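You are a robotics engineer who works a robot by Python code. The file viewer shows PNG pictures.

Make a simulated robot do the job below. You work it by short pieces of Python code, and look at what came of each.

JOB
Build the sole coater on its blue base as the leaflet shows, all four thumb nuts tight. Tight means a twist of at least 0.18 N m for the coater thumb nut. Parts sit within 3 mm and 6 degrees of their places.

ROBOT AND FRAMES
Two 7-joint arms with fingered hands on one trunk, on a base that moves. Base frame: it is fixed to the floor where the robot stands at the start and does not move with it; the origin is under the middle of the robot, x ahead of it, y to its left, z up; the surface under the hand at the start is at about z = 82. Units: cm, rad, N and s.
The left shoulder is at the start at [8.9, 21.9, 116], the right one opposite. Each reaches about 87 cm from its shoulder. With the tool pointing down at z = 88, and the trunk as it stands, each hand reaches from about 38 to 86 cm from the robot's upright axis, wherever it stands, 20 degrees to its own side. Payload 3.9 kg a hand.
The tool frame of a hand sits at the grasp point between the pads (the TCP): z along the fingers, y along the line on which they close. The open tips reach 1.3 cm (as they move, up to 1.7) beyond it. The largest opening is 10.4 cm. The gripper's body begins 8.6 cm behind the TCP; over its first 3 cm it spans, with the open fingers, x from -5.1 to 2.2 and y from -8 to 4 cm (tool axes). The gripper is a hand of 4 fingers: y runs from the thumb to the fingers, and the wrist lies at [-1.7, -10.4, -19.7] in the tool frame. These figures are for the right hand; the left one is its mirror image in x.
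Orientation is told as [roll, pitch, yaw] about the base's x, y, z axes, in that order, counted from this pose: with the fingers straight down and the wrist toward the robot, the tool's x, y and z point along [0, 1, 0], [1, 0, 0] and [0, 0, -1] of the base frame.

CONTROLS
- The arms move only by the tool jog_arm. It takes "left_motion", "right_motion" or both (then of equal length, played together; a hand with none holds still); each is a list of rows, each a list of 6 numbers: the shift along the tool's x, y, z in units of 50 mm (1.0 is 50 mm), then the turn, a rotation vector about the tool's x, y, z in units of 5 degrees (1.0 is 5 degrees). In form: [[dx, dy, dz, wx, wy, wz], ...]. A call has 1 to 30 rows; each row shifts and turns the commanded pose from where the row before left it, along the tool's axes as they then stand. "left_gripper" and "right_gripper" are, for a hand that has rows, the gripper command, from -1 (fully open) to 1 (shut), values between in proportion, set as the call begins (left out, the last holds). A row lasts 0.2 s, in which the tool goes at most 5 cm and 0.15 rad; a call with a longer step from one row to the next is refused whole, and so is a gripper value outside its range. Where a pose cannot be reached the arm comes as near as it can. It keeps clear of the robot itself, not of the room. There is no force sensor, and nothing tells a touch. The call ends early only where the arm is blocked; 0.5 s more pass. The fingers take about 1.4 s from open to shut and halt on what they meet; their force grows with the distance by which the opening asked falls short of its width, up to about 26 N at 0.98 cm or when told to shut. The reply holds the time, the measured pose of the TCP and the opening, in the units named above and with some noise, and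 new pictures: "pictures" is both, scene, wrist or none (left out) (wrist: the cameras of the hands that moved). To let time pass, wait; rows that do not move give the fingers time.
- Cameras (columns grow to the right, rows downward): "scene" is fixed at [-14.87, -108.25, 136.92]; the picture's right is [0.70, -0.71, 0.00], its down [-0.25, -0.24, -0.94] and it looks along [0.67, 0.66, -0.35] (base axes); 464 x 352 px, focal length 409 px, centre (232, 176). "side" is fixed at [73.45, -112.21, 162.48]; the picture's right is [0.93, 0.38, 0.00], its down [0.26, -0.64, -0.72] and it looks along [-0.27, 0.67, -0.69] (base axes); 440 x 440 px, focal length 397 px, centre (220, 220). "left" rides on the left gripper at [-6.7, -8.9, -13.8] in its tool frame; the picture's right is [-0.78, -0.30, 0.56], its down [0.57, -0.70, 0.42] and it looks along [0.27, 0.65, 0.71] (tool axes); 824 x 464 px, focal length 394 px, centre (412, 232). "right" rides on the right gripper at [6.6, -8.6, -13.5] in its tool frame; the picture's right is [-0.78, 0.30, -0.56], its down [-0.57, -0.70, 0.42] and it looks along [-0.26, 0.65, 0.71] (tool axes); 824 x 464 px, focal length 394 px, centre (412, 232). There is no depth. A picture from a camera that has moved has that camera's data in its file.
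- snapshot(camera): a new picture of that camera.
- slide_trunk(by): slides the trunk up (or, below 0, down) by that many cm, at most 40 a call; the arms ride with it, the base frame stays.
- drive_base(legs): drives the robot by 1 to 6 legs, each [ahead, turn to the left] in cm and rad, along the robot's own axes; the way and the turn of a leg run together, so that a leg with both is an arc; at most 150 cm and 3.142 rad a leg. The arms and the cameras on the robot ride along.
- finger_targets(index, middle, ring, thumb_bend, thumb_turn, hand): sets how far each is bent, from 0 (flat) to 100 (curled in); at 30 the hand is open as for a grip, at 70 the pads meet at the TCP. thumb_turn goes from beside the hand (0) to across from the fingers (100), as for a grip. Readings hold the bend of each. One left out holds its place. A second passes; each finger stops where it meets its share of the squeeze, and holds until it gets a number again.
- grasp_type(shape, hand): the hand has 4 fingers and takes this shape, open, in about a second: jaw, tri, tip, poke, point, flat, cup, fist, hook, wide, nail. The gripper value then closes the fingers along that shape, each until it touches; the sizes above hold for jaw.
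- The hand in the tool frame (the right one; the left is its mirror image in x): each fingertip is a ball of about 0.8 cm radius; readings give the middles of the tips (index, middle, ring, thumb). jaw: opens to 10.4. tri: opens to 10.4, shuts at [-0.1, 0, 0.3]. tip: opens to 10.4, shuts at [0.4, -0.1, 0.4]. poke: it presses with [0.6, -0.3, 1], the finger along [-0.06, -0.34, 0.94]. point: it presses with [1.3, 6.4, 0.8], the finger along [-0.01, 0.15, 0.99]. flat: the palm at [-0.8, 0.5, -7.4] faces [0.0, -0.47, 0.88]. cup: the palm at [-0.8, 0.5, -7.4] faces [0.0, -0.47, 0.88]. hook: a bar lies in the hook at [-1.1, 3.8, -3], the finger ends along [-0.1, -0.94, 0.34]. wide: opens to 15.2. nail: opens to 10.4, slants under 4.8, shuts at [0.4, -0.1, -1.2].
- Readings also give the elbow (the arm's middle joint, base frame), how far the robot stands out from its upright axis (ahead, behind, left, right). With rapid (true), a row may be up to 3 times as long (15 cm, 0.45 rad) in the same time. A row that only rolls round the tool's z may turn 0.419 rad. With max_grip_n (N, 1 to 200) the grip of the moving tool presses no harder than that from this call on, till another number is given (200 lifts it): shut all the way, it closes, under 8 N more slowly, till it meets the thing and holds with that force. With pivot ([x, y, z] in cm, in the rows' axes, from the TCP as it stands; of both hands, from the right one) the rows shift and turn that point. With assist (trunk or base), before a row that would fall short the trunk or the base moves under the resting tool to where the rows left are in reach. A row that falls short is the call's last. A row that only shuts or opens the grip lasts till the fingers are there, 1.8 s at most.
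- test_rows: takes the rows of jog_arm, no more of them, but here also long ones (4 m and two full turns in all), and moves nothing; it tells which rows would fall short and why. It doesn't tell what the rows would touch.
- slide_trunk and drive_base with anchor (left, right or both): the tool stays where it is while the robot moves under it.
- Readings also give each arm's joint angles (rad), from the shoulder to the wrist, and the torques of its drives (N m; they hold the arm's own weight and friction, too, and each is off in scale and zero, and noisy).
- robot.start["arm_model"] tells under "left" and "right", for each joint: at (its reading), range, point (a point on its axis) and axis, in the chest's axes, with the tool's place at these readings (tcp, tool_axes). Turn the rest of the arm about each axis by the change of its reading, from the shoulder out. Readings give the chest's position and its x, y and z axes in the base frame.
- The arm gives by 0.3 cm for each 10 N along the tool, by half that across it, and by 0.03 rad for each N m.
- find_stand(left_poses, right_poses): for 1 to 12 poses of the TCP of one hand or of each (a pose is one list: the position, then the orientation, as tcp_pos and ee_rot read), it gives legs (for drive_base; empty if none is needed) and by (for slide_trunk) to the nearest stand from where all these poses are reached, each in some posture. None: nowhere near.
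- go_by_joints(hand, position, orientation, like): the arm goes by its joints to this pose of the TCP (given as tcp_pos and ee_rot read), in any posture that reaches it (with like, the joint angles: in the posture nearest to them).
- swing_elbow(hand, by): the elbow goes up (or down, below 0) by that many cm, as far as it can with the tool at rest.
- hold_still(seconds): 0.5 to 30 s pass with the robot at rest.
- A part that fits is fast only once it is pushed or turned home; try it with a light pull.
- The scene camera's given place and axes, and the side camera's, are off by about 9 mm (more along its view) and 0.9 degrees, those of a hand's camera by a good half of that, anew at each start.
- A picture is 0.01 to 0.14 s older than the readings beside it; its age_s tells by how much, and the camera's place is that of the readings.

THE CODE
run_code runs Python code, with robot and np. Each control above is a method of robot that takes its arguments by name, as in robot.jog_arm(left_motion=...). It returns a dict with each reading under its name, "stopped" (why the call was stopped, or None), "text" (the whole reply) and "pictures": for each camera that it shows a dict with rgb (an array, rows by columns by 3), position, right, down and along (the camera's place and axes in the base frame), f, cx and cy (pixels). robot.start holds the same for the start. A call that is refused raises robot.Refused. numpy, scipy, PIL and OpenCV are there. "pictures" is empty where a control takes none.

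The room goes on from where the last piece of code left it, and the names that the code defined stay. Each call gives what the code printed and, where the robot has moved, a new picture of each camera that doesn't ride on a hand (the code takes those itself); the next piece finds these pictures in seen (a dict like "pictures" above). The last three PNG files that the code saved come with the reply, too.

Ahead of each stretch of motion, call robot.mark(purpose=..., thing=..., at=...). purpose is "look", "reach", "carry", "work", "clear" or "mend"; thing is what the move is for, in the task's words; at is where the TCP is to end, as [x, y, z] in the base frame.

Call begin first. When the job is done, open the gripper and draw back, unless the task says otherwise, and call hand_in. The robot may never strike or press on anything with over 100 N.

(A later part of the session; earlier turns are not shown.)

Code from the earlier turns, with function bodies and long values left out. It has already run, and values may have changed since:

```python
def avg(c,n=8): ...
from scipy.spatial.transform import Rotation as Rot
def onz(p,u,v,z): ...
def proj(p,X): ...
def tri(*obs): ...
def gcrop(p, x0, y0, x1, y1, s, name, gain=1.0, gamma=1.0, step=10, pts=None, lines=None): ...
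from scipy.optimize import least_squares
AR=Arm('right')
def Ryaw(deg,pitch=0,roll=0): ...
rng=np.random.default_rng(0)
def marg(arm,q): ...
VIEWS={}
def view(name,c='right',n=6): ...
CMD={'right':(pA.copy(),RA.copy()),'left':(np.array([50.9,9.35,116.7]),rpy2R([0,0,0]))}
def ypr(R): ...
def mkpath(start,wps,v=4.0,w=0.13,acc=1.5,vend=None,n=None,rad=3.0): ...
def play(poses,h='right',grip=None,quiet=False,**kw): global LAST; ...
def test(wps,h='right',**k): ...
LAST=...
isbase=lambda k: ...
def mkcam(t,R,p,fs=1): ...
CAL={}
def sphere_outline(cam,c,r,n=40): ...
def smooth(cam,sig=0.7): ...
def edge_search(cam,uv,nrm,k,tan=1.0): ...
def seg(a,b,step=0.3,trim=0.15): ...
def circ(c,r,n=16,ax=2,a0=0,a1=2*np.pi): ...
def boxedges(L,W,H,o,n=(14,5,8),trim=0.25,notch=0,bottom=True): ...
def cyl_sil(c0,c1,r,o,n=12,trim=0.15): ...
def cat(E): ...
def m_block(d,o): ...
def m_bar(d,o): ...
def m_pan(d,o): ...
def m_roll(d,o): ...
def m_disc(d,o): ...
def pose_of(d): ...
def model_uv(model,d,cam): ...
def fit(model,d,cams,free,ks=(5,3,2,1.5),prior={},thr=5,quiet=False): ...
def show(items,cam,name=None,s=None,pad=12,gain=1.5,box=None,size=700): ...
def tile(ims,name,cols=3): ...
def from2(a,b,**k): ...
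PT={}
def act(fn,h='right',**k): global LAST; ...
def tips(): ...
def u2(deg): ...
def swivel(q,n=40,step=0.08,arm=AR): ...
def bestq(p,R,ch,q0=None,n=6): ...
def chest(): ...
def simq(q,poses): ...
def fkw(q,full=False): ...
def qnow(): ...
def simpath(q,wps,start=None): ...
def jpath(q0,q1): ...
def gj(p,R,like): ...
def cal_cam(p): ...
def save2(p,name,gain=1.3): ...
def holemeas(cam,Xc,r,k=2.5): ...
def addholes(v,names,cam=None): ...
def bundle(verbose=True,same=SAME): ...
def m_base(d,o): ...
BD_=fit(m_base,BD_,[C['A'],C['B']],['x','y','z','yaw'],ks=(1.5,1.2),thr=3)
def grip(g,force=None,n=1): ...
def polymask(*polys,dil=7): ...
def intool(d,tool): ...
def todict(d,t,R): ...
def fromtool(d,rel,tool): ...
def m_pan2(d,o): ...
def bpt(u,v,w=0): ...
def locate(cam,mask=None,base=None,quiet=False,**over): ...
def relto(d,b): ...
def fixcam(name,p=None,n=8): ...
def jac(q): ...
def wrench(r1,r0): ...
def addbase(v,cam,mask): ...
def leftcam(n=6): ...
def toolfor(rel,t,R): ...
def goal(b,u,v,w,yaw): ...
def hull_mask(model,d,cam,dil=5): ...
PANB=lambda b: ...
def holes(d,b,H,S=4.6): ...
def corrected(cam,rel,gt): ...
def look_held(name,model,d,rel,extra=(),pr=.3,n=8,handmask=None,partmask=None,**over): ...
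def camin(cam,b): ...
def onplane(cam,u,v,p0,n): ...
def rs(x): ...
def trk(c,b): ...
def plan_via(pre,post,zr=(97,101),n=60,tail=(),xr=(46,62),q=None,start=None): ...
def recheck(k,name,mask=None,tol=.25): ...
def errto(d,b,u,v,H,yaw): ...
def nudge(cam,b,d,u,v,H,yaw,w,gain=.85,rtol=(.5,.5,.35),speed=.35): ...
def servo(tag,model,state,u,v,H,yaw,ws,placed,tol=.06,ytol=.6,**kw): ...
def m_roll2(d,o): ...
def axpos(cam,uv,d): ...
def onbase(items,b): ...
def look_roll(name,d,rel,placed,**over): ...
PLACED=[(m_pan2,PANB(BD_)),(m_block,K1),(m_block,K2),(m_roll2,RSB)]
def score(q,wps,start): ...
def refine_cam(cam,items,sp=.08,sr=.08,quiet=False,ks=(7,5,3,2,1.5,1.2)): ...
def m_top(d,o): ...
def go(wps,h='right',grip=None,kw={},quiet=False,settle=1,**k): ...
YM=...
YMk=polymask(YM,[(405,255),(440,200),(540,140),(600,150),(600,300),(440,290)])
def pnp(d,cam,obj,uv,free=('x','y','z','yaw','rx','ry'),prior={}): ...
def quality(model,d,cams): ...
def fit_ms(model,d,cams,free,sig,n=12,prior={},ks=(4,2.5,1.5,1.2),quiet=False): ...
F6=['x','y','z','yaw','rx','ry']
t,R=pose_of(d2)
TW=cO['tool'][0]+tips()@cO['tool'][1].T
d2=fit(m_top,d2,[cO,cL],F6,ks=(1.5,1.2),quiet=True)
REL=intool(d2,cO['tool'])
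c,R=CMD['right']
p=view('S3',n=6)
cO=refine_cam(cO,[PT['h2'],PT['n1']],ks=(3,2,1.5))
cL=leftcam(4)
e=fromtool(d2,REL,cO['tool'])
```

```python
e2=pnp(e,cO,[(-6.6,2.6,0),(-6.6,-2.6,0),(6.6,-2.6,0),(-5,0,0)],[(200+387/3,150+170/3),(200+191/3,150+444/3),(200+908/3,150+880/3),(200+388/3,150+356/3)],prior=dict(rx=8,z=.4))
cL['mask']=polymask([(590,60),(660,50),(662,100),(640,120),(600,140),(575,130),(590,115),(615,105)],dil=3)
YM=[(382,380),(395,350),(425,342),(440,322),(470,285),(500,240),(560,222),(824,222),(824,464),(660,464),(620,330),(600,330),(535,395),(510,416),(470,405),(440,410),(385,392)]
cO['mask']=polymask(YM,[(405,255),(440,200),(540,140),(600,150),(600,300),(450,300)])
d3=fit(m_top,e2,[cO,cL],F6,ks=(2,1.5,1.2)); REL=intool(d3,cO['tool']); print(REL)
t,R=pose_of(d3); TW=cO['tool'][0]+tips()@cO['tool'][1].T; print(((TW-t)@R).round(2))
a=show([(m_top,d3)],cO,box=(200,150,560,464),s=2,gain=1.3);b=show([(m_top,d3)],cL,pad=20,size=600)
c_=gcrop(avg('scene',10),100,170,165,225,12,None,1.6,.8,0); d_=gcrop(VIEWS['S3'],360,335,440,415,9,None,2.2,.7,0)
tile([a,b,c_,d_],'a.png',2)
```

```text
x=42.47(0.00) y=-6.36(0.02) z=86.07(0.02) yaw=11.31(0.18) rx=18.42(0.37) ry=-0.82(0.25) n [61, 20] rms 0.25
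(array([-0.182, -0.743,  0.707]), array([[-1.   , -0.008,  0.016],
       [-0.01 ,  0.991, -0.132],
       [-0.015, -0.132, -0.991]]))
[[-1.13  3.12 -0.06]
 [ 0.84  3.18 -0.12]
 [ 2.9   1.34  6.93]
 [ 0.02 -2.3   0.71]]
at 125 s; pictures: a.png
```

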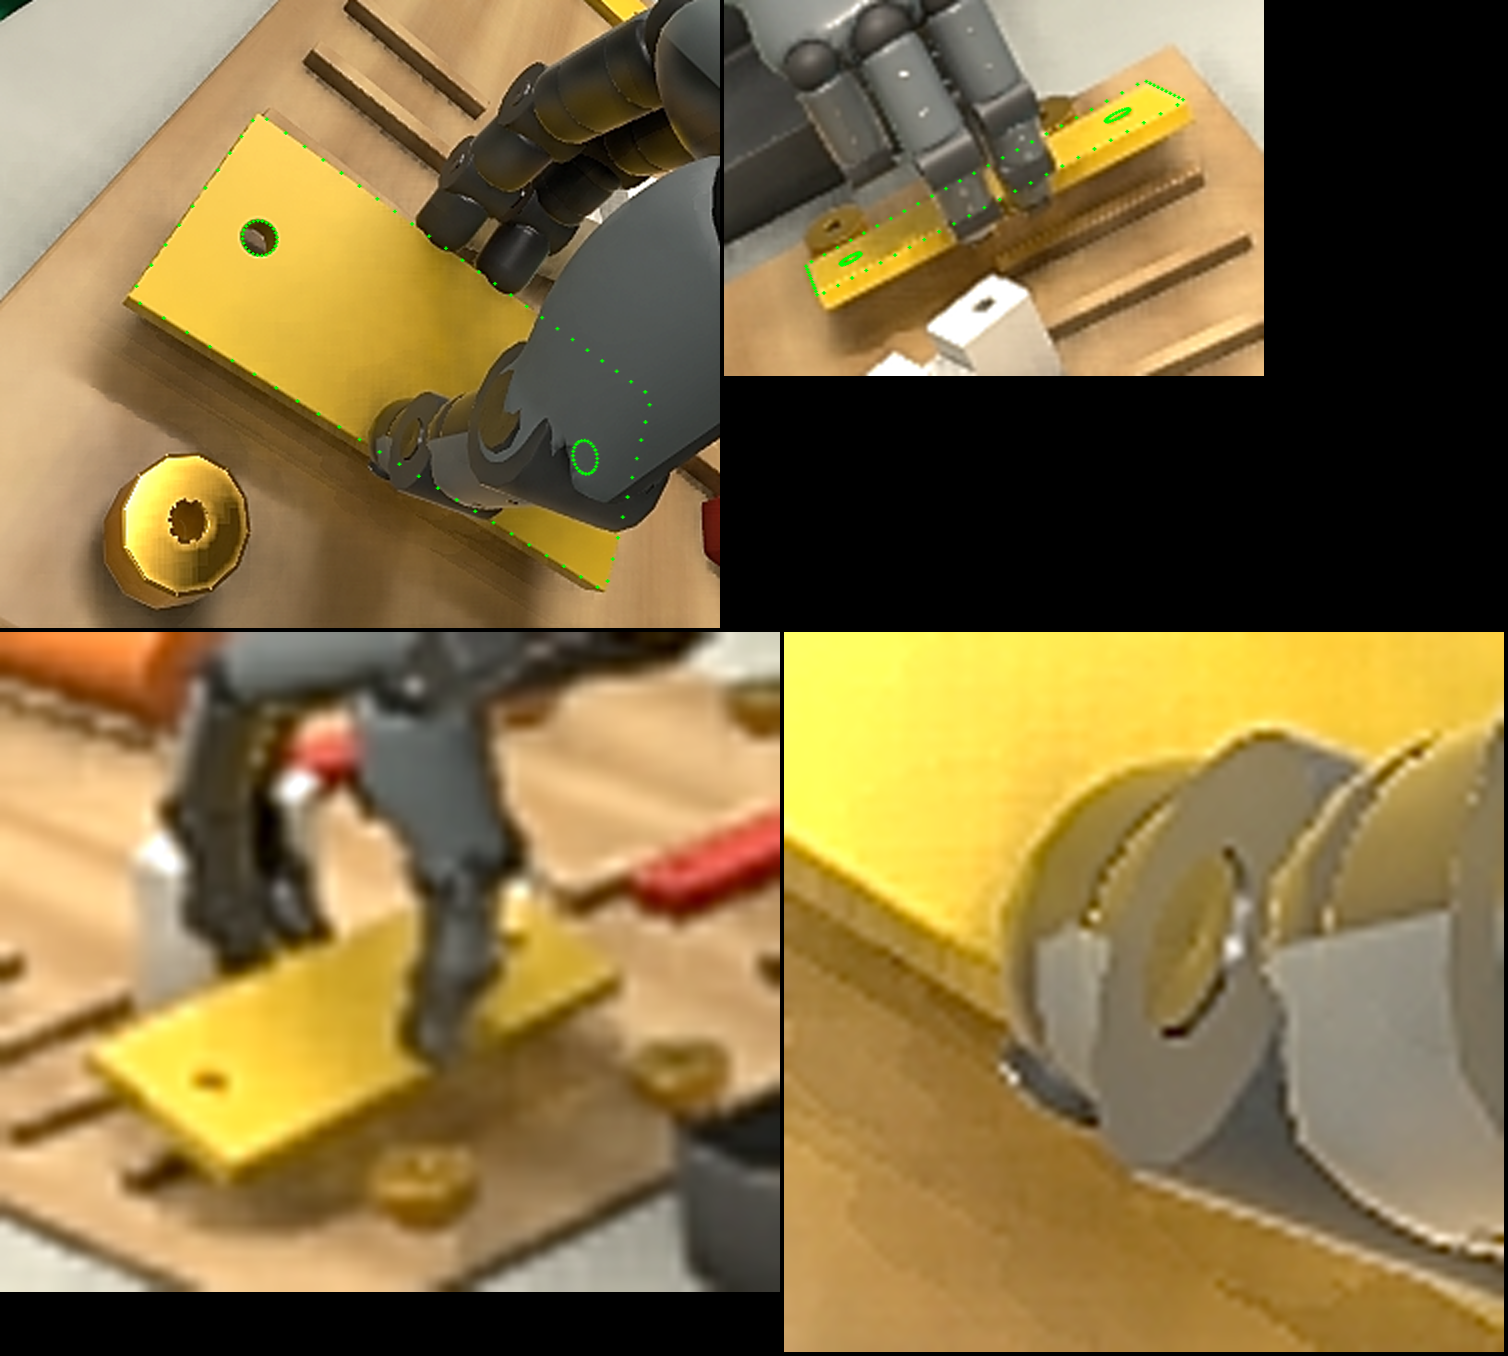

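```python
YMk=cO['mask']
t,R=pose_of(d3); T=toolfor(REL,t+[1.5,-3,4.0],Rot.from_euler('z',10,degrees=True).as_matrix())
go([T],v=1.0,acc=.5); print(tips().tolist())
p=view('S4',n=6); cO=cal_cam(p); cO['mask']=YMk
d4=fit(m_top,fromtool(d3,REL,cO['tool']),[cO],F6,ks=(2.5,1.5,1.2),prior=dict(z=.05,rx=1)); print(intool(d4,cO['tool']))
cL=leftcam(4)
tile([show([(m_top,fromtool(d3,REL,cO['tool']))],cO,box=(200,150,560,464),s=3,gain=1.3),show([(m_top,d4)],cL,pad=20,size=600)],'a.png')
```

```text
t=127.0 right tcp [43.7  -8.47 90.56] ypr [100.6   7.3   0.8] err [ 0.05  0.1  -0.12] rerr [ 0.26 -0.07  0.04] gap 3.57 stop None q [ 0.84  1.51 -1.09  2.35  1.72 -0.89 -0.63] ch 120.85
[[0.92, 2.37, 0.37], [-1.05, 2.42, 0.39], [-2.98, -0.36, -6.38], [0.02, -3.08, 0.36]]
x=43.93(0.01) y=-9.36(0.01) z=89.99(0.03) yaw=9.39(0.10) rx=0.74(0.44) ry=-0.55(0.31) n [61] rms 0.26
(array([-0.157, -0.769,  0.725]), array([[-1.   , -0.019,  0.023],
       [-0.022,  0.99 , -0.14 ],
       [-0.02 , -0.14 , -0.99 ]]))
at 127 s; pictures: scene, side, a.png
```

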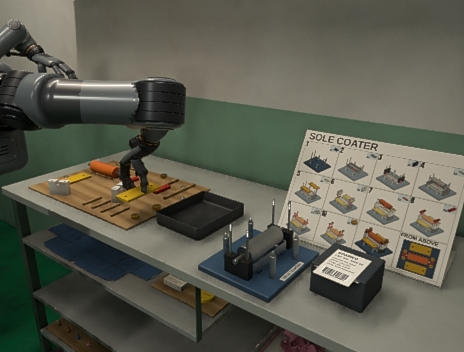

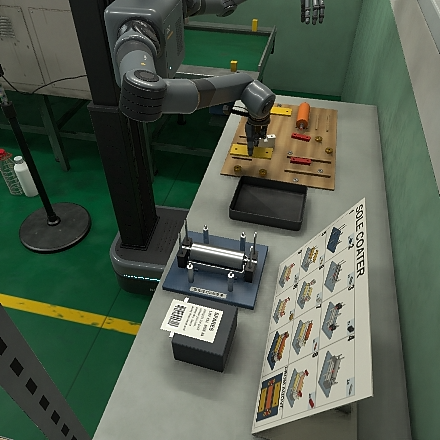

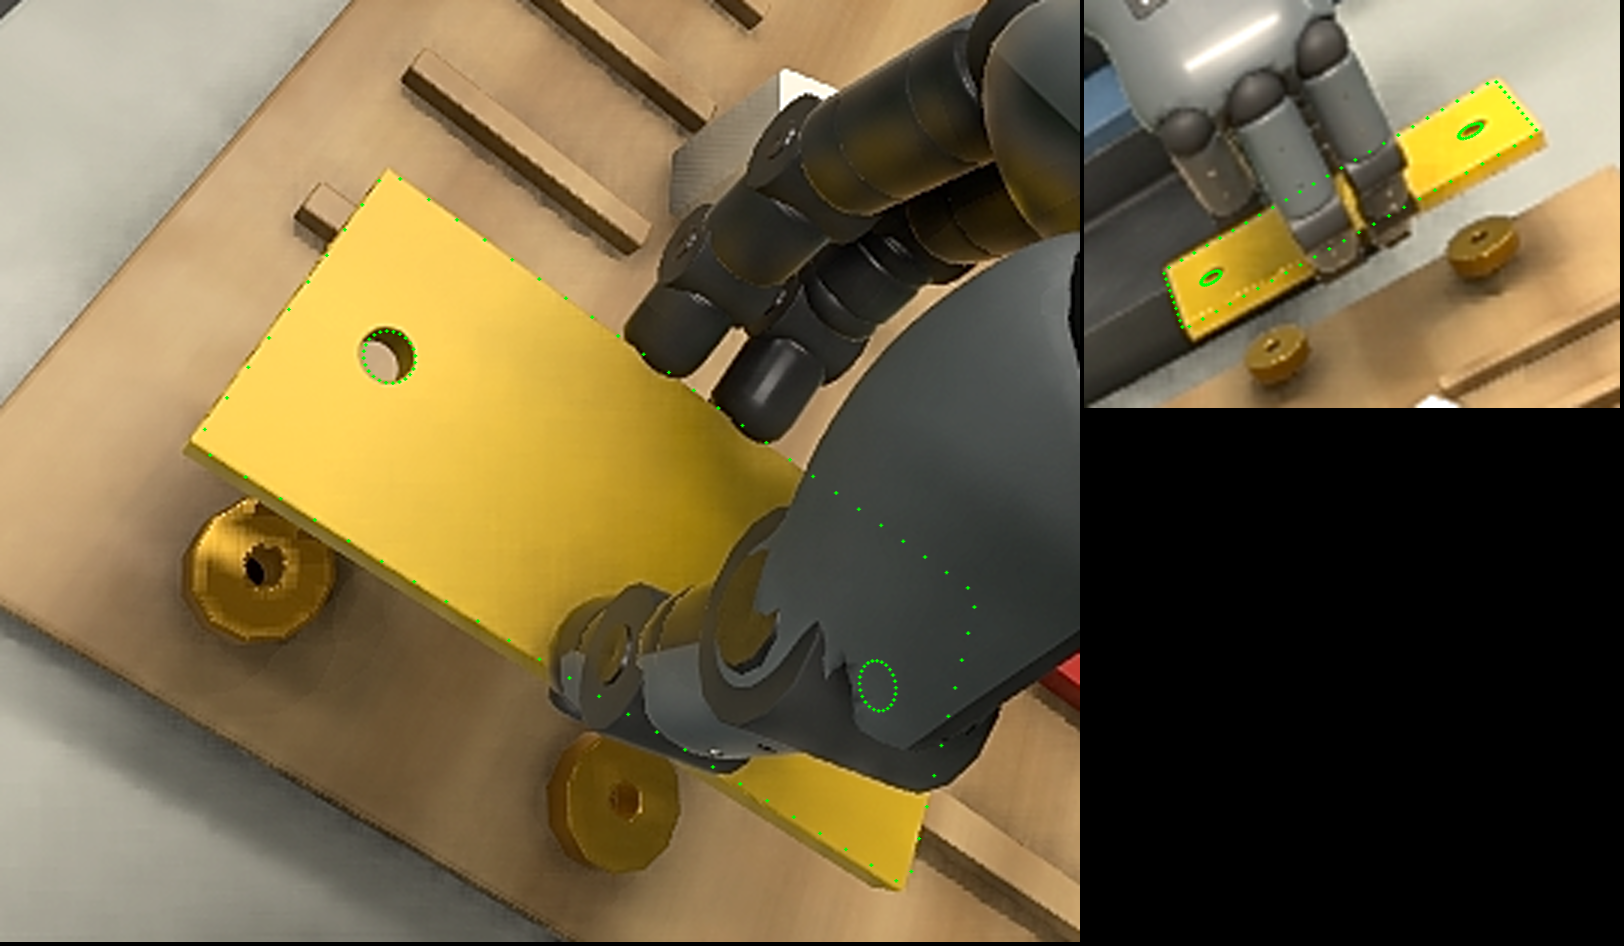

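```python
def m_botedge(d,o):
    E=[];hx,hy=d['L']/2,d['W']/2
    for s in(1,-1):
        E.append((*seg((-hx,s*hy,-d['H']),(hx,s*hy,-d['H']),40,.3),s*o[1]>hy))
    return cat(E)
for H0 in(.5,.7): fit(m_botedge,dict(d4,H=H0),[cO],['H'],ks=(1.2,1.0))
cL['mask']=polymask([(590,40),(660,30),(662,95),(640,110),(600,125),(575,115),(590,100)],dil=3)
cO2=refine_cam(cO,[PT['n1'],PT['n2'],PT['h2']],ks=(3,2,1.5)); d4=fromtool(d4,intool(d4,cO['tool']),cO2['tool'])
d5=fit(m_top,d4,[cO2,cL],F6,ks=(2,1.5,1.2)); REL=intool(d5,cO2['tool']); print(REL[0])
HY=.6
tg=toolfor(REL,*goal(BD_,0,6.6,6.6+HY+.45,0)); print(tg[0],ypr(tg[1]))
W=plan_via([],[(tg[0]+[0,6,2],tg[1],2.5),(tg[0]+[0,0,1.8],tg[1],1.5),(tg[0],tg[1],.8)],tail=[(tg[0]-[0,0,2],tg[1])],n=20,zr=(92,94),xr=(44,54)); test(W+[(tg[0]-[0,0,2],tg[1])])
```

```text
H=0.76(0.01) n [28] rms 0.10
H=0.76(0.01) n [28] rms 0.10
cam shift [-0.11 -0.05  0.04] [-0.01  0.03  0.02]
x=43.82(0.00) y=-9.41(0.01) z=90.03(0.02) yaw=9.30(0.09) rx=1.02(0.32) ry=-0.90(0.24) n [60, 53] rms 0.23
[-0.159 -0.769  0.719]
[ 48.433 -45.032  91.834] [98.357  8.317  1.714]
via [ 47.4 -25.   92.8] 99.0 marg 0.18 [ 0.62  1.85 -1.09  1.58  2.42 -1.21 -1.83] 19
every row is in reach
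right fingertips at the last pose, as now bent (base frame): [[47.1, -42.8, 89.1], [49.1, -42.5, 89.1], [51.4, -44.0, 96.2], [48.8, -48.1, 90.0]]
at 127 s; pictures: scene, side
```

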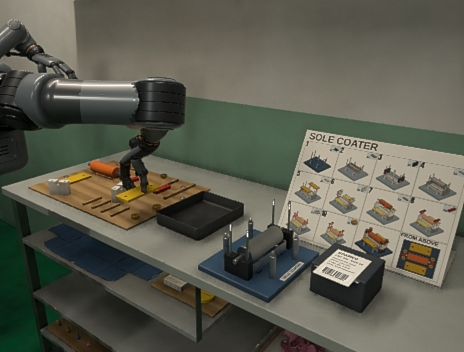

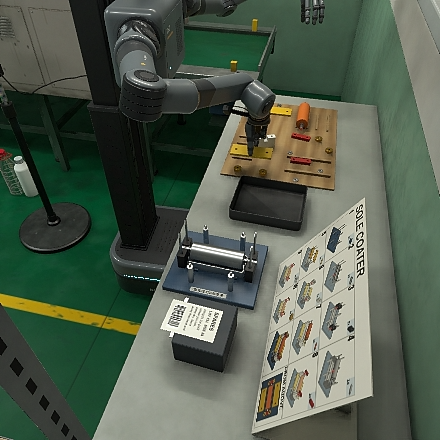

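```python
HY=.75; d5['H']=HY
W=[(w[0]+[0,0,.15],*w[1:]) for w in W]
go(W,v=3,acc=.8)
HANDY=polymask(YM,[(405,255),(440,190),(470,170),(530,143),(560,142),(680,185),(824,255),(600,300),(450,300)])
def look_plate(name,d,rel,placed,pm=None,hmk=None):
    p=view(name,n=8); c=cal_cam(p); e=fromtool(d,rel,c['tool']); c['mask']=YMk if pm is None else pm
    mk=(HANDY if hmk is None else hmk)|hull_mask(m_bar,e,c)
    for m_,d_ in placed: mk=mk|hull_mask(m_,d_,c,3)
    b=locate(c,mk,quiet=True,lugs=0)
    e2=fit(m_top,e,[c],F6,ks=(2.5,1.5,1.2),prior=dict(z=.02,rx=.5,ry=.5),quiet=True)
    return c,b,e2,intool(e2,c['tool'])
ST=look_plate('S5',d5,REL,PLACED); print(errto(ST[2],ST[1],0,6.6,HY,0),ST[3][0],holes(ST[2],ST[1],HY,10)); trk(*ST[:2])
show([(m_bar,ST[2]),(m_base,ST[1])],ST[0],'a.png',box=(60,100,600,464),s=3,gain=1.3)
```

```text
t=131.7 right tcp [ 48.37 -44.97  91.94] ypr [98.4  8.4  1.7] err [-0.06  0.06 -0.04] rerr [-0.04 -0.06  0.08] gap 0.0 stop None q [ 0.58  1.89 -1.02  1.6   2.43 -1.25 -1.81] ch 120.85
(array([-0.149,  0.749,  7.078]), array([ 0.001, -0.105,  8.029])) [-0.11  -0.063  0.616] (array([[ 4.802,  8.047,  7.087],
       [-5.1  ,  6.651,  7.068]]), array([-0.006, -0.105,  8.029]))
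true-cmd [-0.091  0.026  0.026] [-0.01 -0.09  0.11]
at 132 s; pictures: scene, side, a.png
```

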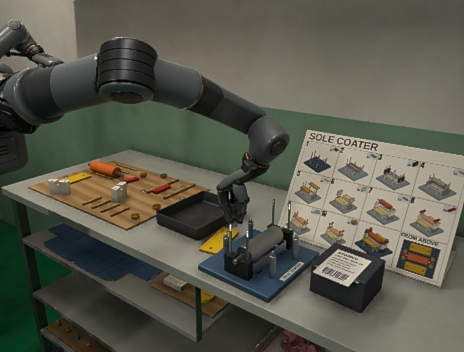

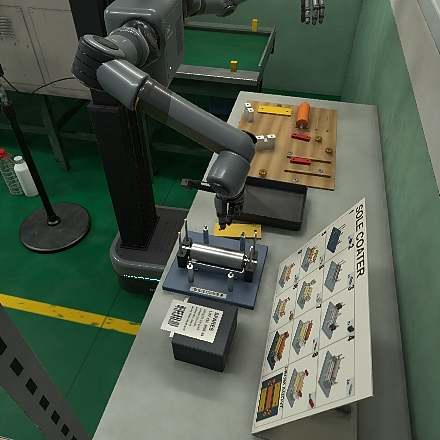

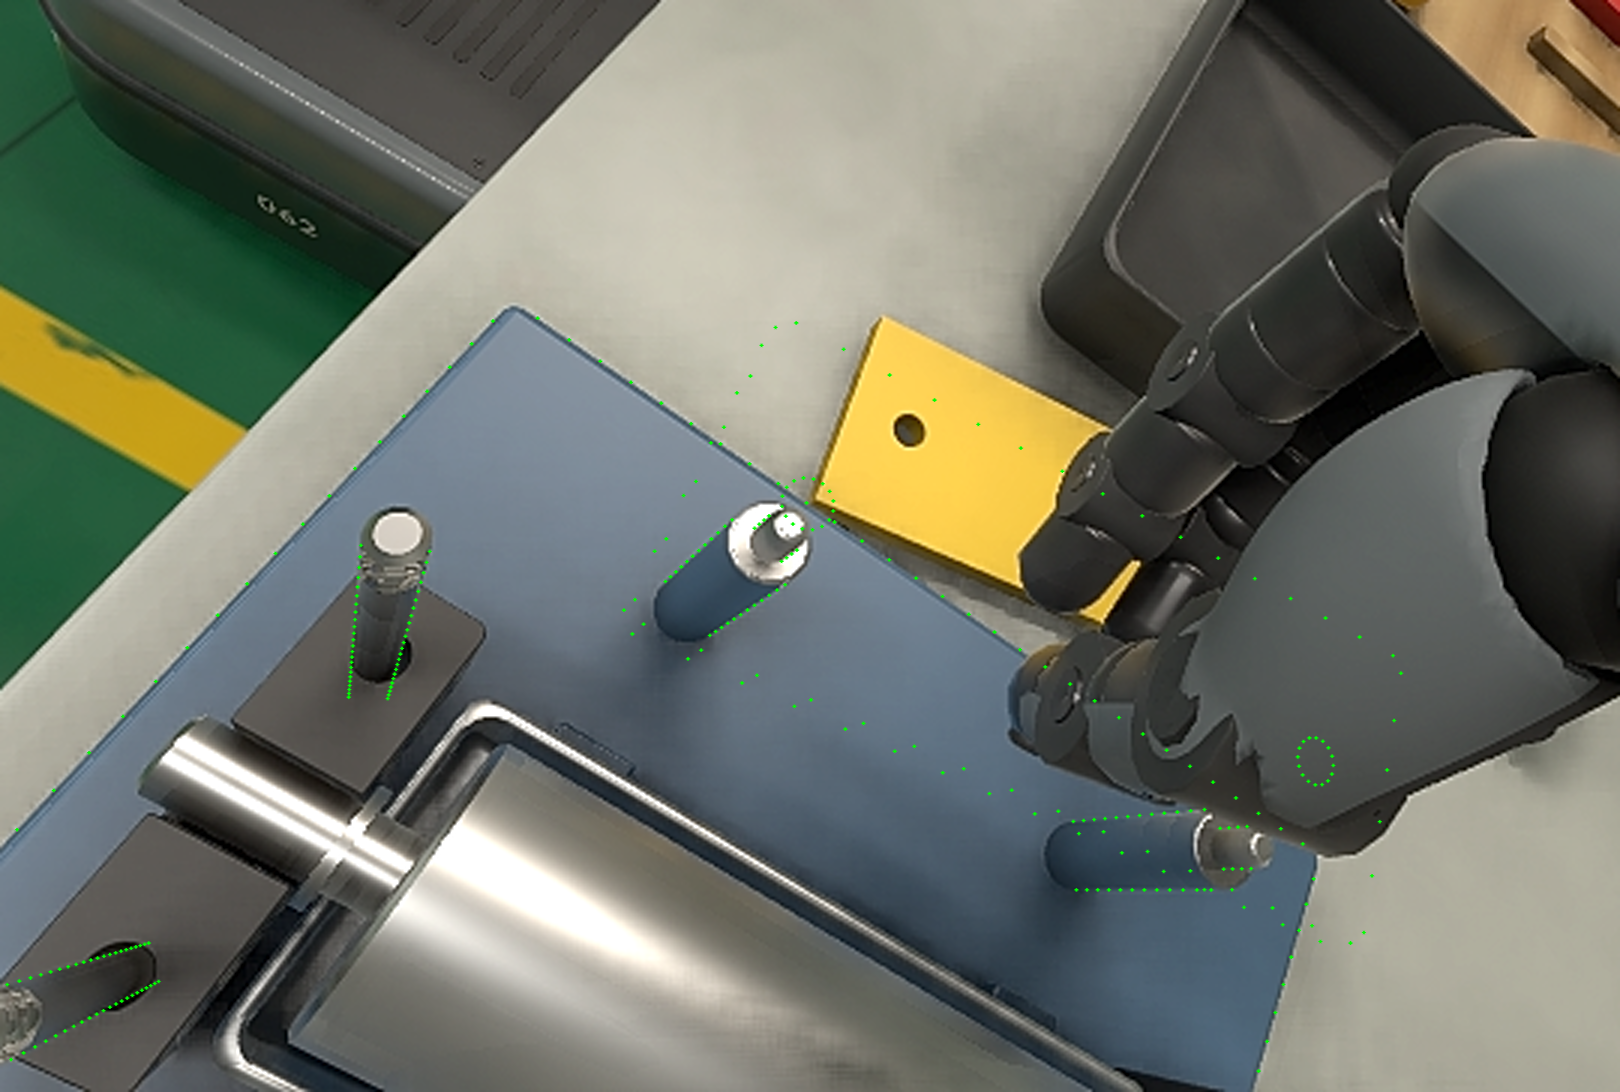

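```python
c_=camin(ST[0],ST[1]); c_['mask']=polymask([(392,285),(395,340),(440,365),(510,388),(600,340),(824,464),(824,255),(540,140),(440,210),(410,255)],dil=5)
ZT=82.36
a=onz(c_,60+882/3,100+317/3,ZT+.75); b=onz(c_,60+817/3,100+497/3,ZT+.75); h=onz(c_,60+909/3,100+430/3,ZT+.75); print(a,b,h,np.linalg.norm(a-b))
m=(a+b)/2; v_=(a-b)/np.linalg.norm(a-b); yw=np.degrees(np.arctan2(v_[1],v_[0]))-90; cc=m+6.6*u2(yw)
dy=dict(x=cc[0],y=cc[1],z=ZT+.75,yaw=yw,rx=0,ry=0,L=13.2,W=5.2,H=.75,S=10,r=.4)
dy=fit(m_top,dy,[c_],['x','y','z','yaw'],ks=(3,2,1.5,1.2)); print(relto(dy,BD_))
cs_=fixcam('side');cc_=fixcam('scene')
tile([show([(m_top,dy)],c_,pad=30,size=600),show([(m_top,dy)],cs_,pad=25,size=700),show([(m_top,dy)],cc_,pad=25,size=700)],'a.png',2)
print([onz(cs_,*uv,ZT+4).round(1) for uv in[(230.5,207),(301,222),(239,176),(307,186)]],[onz(c_,60+u_/3,100+v/3,ZT).round(1) for u_,v in[(1043,305),(1150,395)]])
```

```text
[ 42.672 -37.816  83.11 ] [ 44.313 -42.539  83.11 ] [ 44.958 -39.673  83.11 ] 5.0002098273653655
x=49.75(0.01) y=-37.85(0.04) z=82.74(0.06) yaw=18.87(0.19) n [53] rms 0.12
(array([ 2.013, 14.433, -0.843]), array([ 0.   ,  0.   , 11.949]))
[array([ 45.8, -33.4,  86.4]), array([ 65.9, -31.9,  86.4]), array([ 43.1, -18.9,  86.4]), array([ 63.9, -15.8,  86.4])] [array([ 45.7, -33.5,  82.4]), array([ 49.7, -33.2,  82.4])]
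at 132 s; pictures: a.png
```

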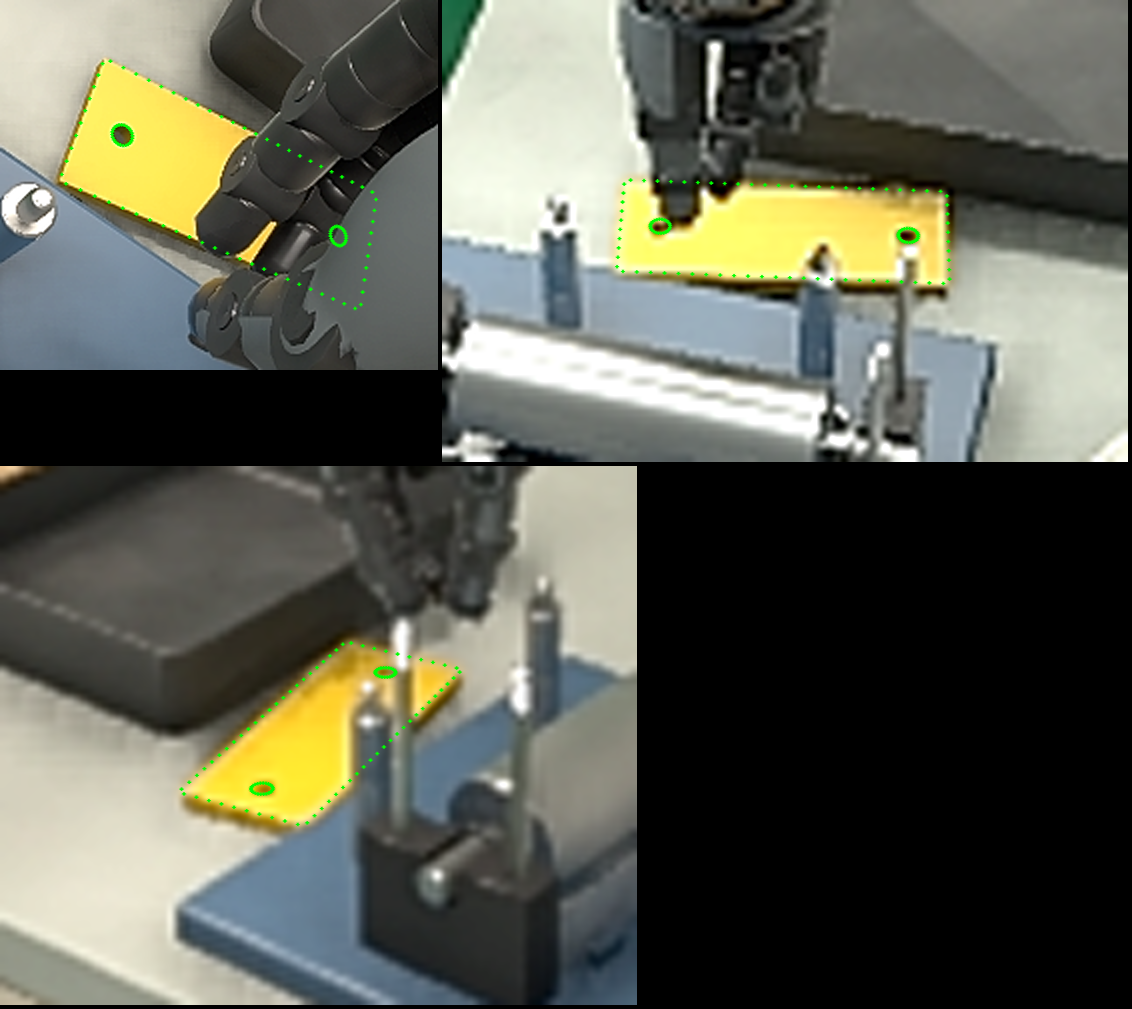

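```python
dy=fit(m_top,dict(dy,z=82.77),[c_,cs_,cc_],['x','y','z','yaw'],ks=(1.5,1.2),prior=dict(z=.05)); PT['y1']=(m_top,dy)
Ry=Ryaw(dy['yaw']); yc=np.array([dy['x'],dy['y'],0])+0.2*Ry[:,0]
W=[(yc+[0,0,90.5],Ry)]
print(simpath(qnow(),W+[(yc+[0,0,82.3],Ry),(yc+[0,0,97],Ry),(bpt(0,-6.6,13.5),Ryaw(7)),(bpt(0,-6.6,5.5),Ryaw(7))],CMD['right'])[0]); test(W+[(yc+[0,0,82.3],Ry)])
robot.mark(purpose="mend",thing="yellow plate",at=(yc+[0,0,82.5]).tolist())
c,R=CMD['right']
go([((c+yc*[1,1,0]+[0,0,c[2]])/2+[0,0,1.0],Ryaw(60,4))]+W)
act('grasp_type',shape='wide',hand='right'); print(tips().tolist(),LAST['right_finger_gap'],LAST['right_bend'])
p=view('T0',n=4); c0=cal_cam(p)
show([PT['y1'],(m_base,BD_)],c0,'a.png',box=(0,0,824,464),s=2,gain=1.3)
```

```text
x=49.76(0.01) y=-37.87(0.02) z=82.72(0.02) yaw=18.63(0.12) n [53, 110, 104] rms 0.22
err 0.000 marg 0.04 q2max 2.39 q6max 0.19 end [ 0.79  2.02 -1.57  1.51  2.82 -0.42 -1.  ] elb [ 18. -47. 131.]
every row is in reach
right fingertips at the last pose, as now bent (base frame): [[50.1, -36.7, 81.8], [50.5, -38.5, 81.9], [49.9, -40.7, 87.7], [48.5, -38.0, 82.0]]
t=135.0 right tcp [ 49.55 -37.57  90.66] ypr [18.2  0.1  0.2] err [-0.14  0.11  0.16] rerr [ 0.14  0.11 -0.41] gap 0.0 stop None q [-0.18  2.35 -0.59  2.21  2.34  0.08 -0.28] ch 120.76
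[[1.51, 8.11, -1.32], [-1.08, 8.25, -1.21], [-3.69, 7.57, -1.16], [0.0, -8.06, -1.12]] 14.36 [15.0, 16.0, 19.0, 0.0, 96.0]
at 136 s; pictures: scene, side, a.png
```

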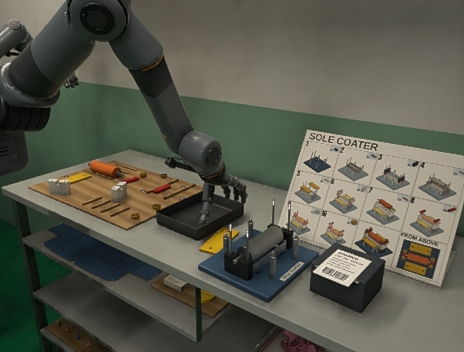

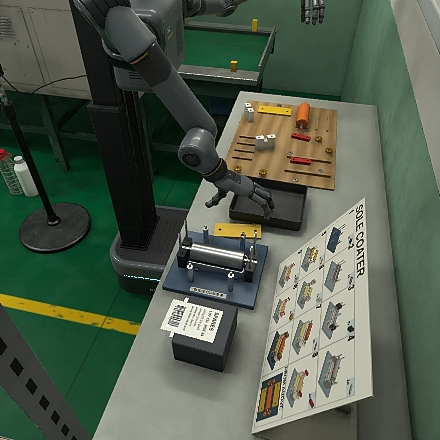

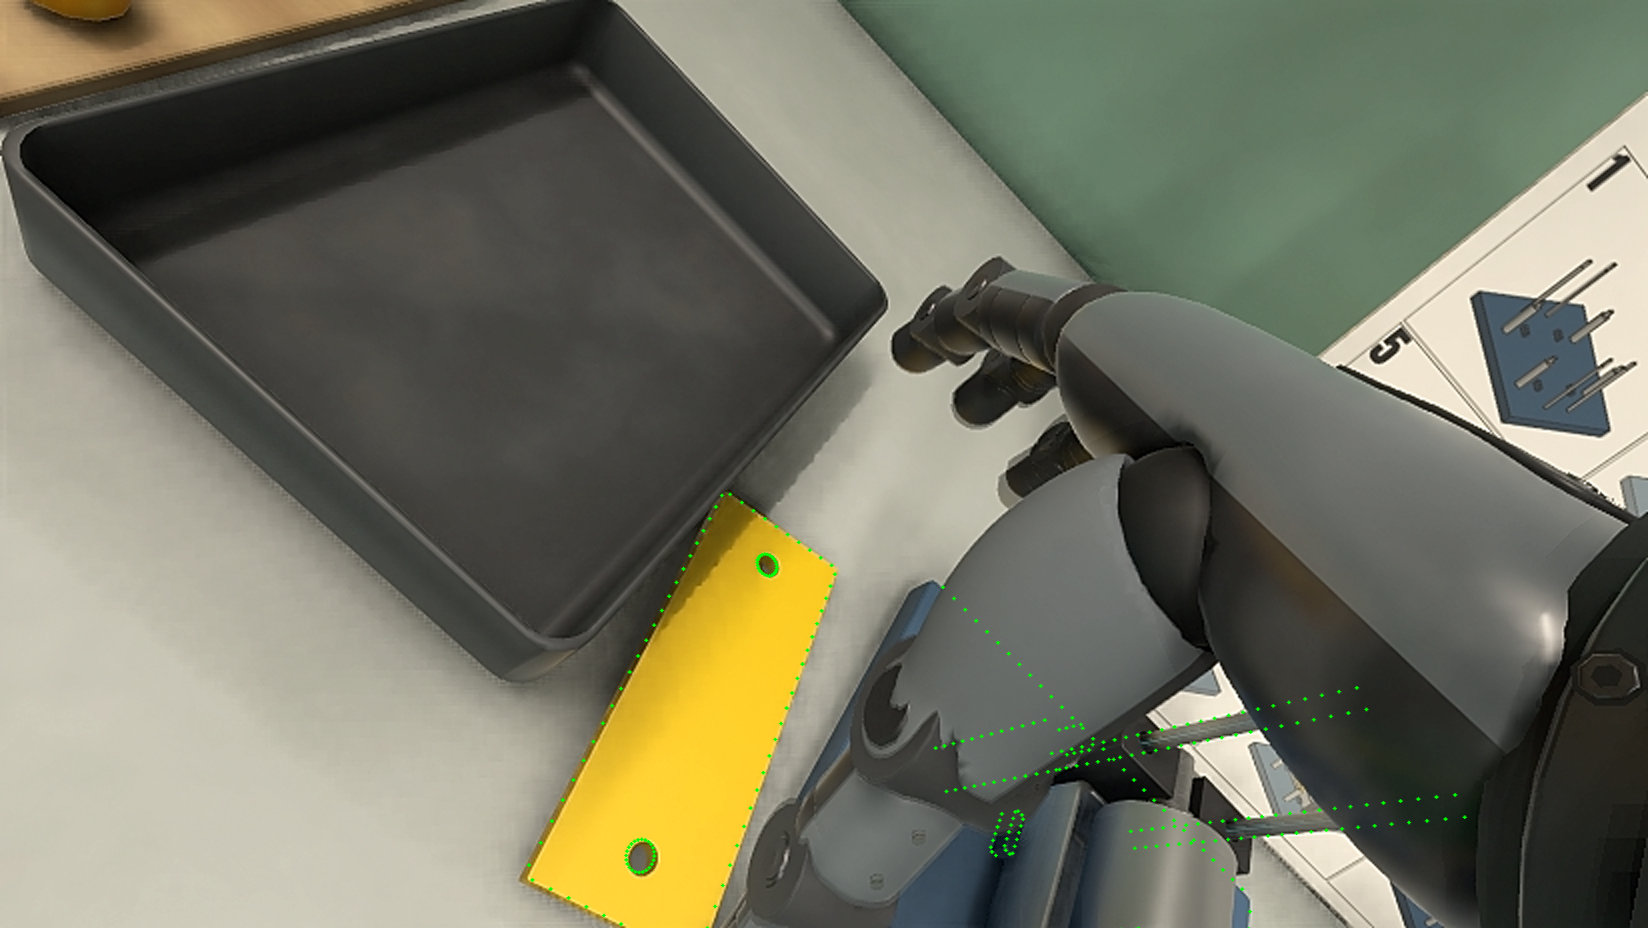

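```python
for q in swivel(qnow(),70)[::5]: print(q.round(2),fkw(q,True)[2][3].round(),round(marg(AR,q),2))
print(LAST['right_elbow'])
C=CAL['C']
print(tri((c0,886/2,303/2),(C['R0'],314,243)),tri((c0,560/2,651/2),(C['R0'],225,427)),tri((c0,10/2,140/2),(C['R0'],16,350)))
```

```text
[-0.16  2.32 -0.56  2.14  2.79 -0.01 -0.72] [ 20. -41. 139.] 0.07
[-0.16  2.33 -0.58  2.19  2.51  0.04 -0.44] [ 20. -41. 139.] 0.23
[-0.21  2.36 -0.58  2.22  2.24  0.11 -0.17] [ 21. -40. 139.] 0.2
[-0.35  2.45 -0.54  2.23  2.02  0.23  0.09] [ 22. -39. 140.] 0.12
[20.15, -40.79, 138.99]
(array([ 65.676, -31.589,  85.885]), [[0.6, 0.3], [-0.5, -0.1]]) (array([ 45.119, -33.695,  87.076]), [[-2.7, -0.9], [1.7, -0.1]]) (array([ 43.711, -17.939,  86.326]), [[-1.4, -0.1], [0.7, -0.4]])
at 136 s; pictures: none, as the robot has not moved
```

```python
HPW=np.array([[1.5,9,-.4],[-3.7,9,-.4],[0,-9,-.3],[0,0,0],[-5,3,-7],[7.6,-10,-13],[-1.7,-10.4,-19.7]])
ch,Rh=chest(); pT=yc+[0,0,92]
q,e=AR.ik(Rh.T@(pT-ch),Rh.T@Ry,np.array([-.3,1.3,.2,2.1,1.2,-1.,.1]))
SW=swivel(q,30,.1)
for qq in SW[::3]:
    pts=[];tc=[]
    for s in np.linspace(0,1,21):
        t,R=fkw(qnow()+(qq-qnow())*s); pts.append(t+HPW@R.T);tc.append(t)
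    pts=np.array(pts);tc=np.array(tc); k=np.linalg.norm(tc-pT,axis=1).argmax()
    print(qq.round(2),round(marg(AR,qq),2),fkw(qq,True)[2][3].round(),'minz',pts[...,2].min().round(1),'maxx',pts[...,0].max().round(),'far',tc[k].round(),'|',simpath(qq,[(yc+[0,0,82.3],Ry),(yc+[0,0,97],Ry),(bpt(0,-6.6,13.5),Ryaw(7)),(bpt(0,-6.6,5.5),Ryaw(7))])[0][:45])
```

```text
[ 0.69 -0.16  1.22  2.1  -0.07 -1.96 -1.14] 0.05 [ 30. -12.  99.] minz 90.6 maxx 71.0 far [ 67. -27. 128.] | err 0.000 marg 0.03 q2max 0.51 q6max -1.71 en
[ 0.53 -0.12  1.08  2.12  0.08 -1.95 -1.  ] 0.05 [ 27. -15.  96.] minz 90.6 maxx 72.0 far [ 67. -24. 120.] | err 0.000 marg 0.03 q2max 0.56 q6max -1.66 en
[ 0.37 -0.06  0.95  2.15  0.22 -1.93 -0.85] 0.08 [ 24. -17.  94.] minz 90.3 maxx 72.0 far [ 65. -21. 113.] | err 0.000 marg 0.03 q2max 0.56 q6max -1.66 en
[ 0.22  0.02  0.83  2.17  0.37 -1.88 -0.7 ] 0.13 [ 20. -21.  93.] minz 90.0 maxx 71.0 far [ 63. -20. 107.] | err 0.000 marg 0.03 q2max 0.56 q6max -1.66 en
[ 0.07  0.13  0.73  2.18  0.52 -1.81 -0.56] 0.2 [ 17. -25.  93.] minz 89.5 maxx 69.0 far [ 59. -17. 100.] | err 0.000 marg 0.08 q2max 0.58 q6max -1.59 en
[-0.06  0.26  0.65  2.2   0.65 -1.71 -0.43] 0.3 [ 14. -29.  93.] minz 89.0 maxx 67.0 far [ 56. -17.  97.] | err 0.000 marg 0.18 q2max 0.65 q6max -1.50 en
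[-0.19  0.4   0.58  2.21  0.78 -1.58 -0.3 ] 0.31 [ 11. -33.  95.] minz 88.3 maxx 65.0 far [ 53. -18.  94.] | err 0.000 marg 0.28 q2max 0.72 q6max -1.39 en
[-0.32  0.57  0.53  2.21  0.89 -1.44 -0.19] 0.3 [  8. -38.  98.] minz 87.7 maxx 64.0 far [ 51. -19.  92.] | err 0.000 marg 0.27 q2max 0.81 q6max -1.26 en
[-0.44  0.74  0.49  2.22  0.99 -1.28 -0.09] 0.3 [  7. -42. 102.] minz 87.2 maxx 62.0 far [ 50. -20.  90.] | err 0.000 marg 0.27 q2max 0.92 q6max -1.12 en
[-0.56  0.91  0.48  2.22  1.07 -1.12 -0.  ] 0.3 [  6. -45. 107.] minz 86.7 maxx 61.0 far [ 49. -21.  89.] | err 0.000 marg 0.27 q2max 1.04 q6max -0.96 en
[-0.7   1.09  0.48  2.21  1.14 -0.95  0.08] 0.3 [  5. -47. 112.] minz 86.3 maxx 60.0 far [ 48. -22.  88.] | err 0.000 marg 0.27 q2max 1.15 q6max -0.79 en
[-0.85  1.26  0.52  2.21  1.2  -0.78  0.16] 0.3 [  6. -49. 117.] minz 85.9 maxx 60.0 far [ 48. -24.  87.] | err 0.000 marg 0.25 q2max 1.28 q6max -0.61 en
[-1.02  1.4   0.6   2.2   1.24 -0.62  0.24] 0.13 [  7. -49. 122.] minz 85.5 maxx 60.0 far [ 48. -24.  87.] | err 0.000 marg 0.04 q2max 1.48 q6max -0.42 en
at 136 s; pictures: none, as the robot has not moved
```

```python
go([(yc+[0,0,96],Ry)],v=2.5,settle=0)
qq=SW[19]; pts=[]
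for s in np.linspace(0,1,21):
    t,R=fkw(qnow()+(qq-qnow())*s); pts.append(t+HPW@R.T)
pts=np.array(pts); print(qq.round(2),pts[...,2].min(),pts[...,1].min(),pts[:,3].round()[::3].tolist())
gj(pT,Ry,qq); print(tips().tolist(),LAST['right_finger_gap'],LAST['right_bend'])
```

```text
t=137.2 right tcp [ 49.6  -37.59  95.91] ypr [18.3  0.   0.1] err [-0.09  0.09 -0.09] rerr [ 0.11  0.04 -0.35] gap 15.06 stop None q [ 0.2   2.41 -0.83  2.27  2.32 -0.09 -0.26] ch 120.76
[-0.24  0.46  0.56  2.21  0.82 -1.54 -0.27] 91.34879716098344 -42.59938499414621 [[50.0, -38.0, 96.0], [49.0, -27.0, 92.0], [50.0, -19.0, 92.0], [52.0, -15.0, 94.0], [54.0, -16.0, 97.0], [56.0, -22.0, 98.0], [54.0, -31.0, 96.0]]
t=141.1 right tcp [ 49.57 -37.7   91.93] ypr [18.6  0.1 -0.1] err [-0.12 -0.02 -0.07] rerr [-0.13  0.02 -0.01] gap 15.07 stop None q [-0.25  0.47  0.56  2.22  0.82 -1.53 -0.26] ch 120.74
[[1.47, 8.33, -1.52], [-1.08, 8.3, -1.25], [-3.7, 8.26, -1.61], [0.16, -8.33, -1.39]] 15.07 [13.0, 16.0, 12.0, 0.0, 96.0]
at 141 s; pictures: scene, side
```

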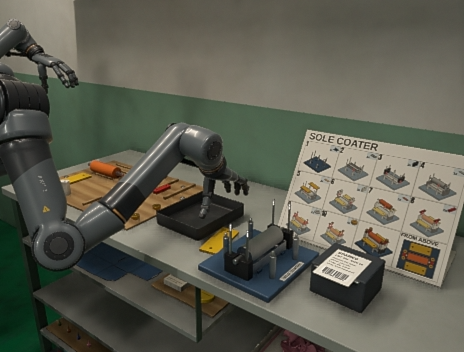

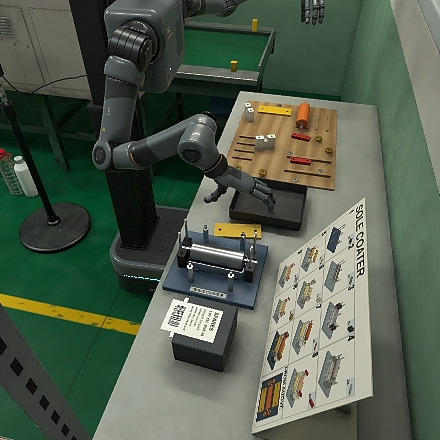

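```python
def GW(gap): return 1-2*gap/15.2
yc=np.array([dy['x'],dy['y'],0])+0.05*Ry[:,0]
robot.mark(purpose="reach",thing="yellow plate",at=(yc+[0,0,82.0]).tolist())
go([(yc+[0,0,86],Ry,1.5),(yc+[0,0,83.2],Ry,1.0)],grip=GW(13.9),kw=dict(max_grip_n=10))
print(tips().tolist(),LAST['right_finger_gap'],LAST['right_bend'])
p=view('T1',n=4); c1=cal_cam(p)
tile([show([PT['y1']],c1,box=(200,100,620,464),s=3,gain=1.3),gcrop(avg('side',6),200,190,280,250,8,None,1.3,.8,0)],'a.png')
```

```text
t=143.1 right tcp [ 49.71 -37.9   83.16] ypr [18.7  0.1 -0.2] err [-0.03 -0.08 -0.04] rerr [-0.24 -0.02  0.11] gap 13.89 stop None q [-0.31  0.38  0.46  2.08  0.74 -1.32 -0.38] ch 120.74
[[1.38, 7.7, -0.89], [-1.13, 7.74, -0.88], [-3.75, 7.62, -1.21], [0.04, -7.87, -0.89]] 13.89 [19.0, 20.0, 18.0, 4.0, 96.0]
at 143 s; pictures: scene, side, a.png
```

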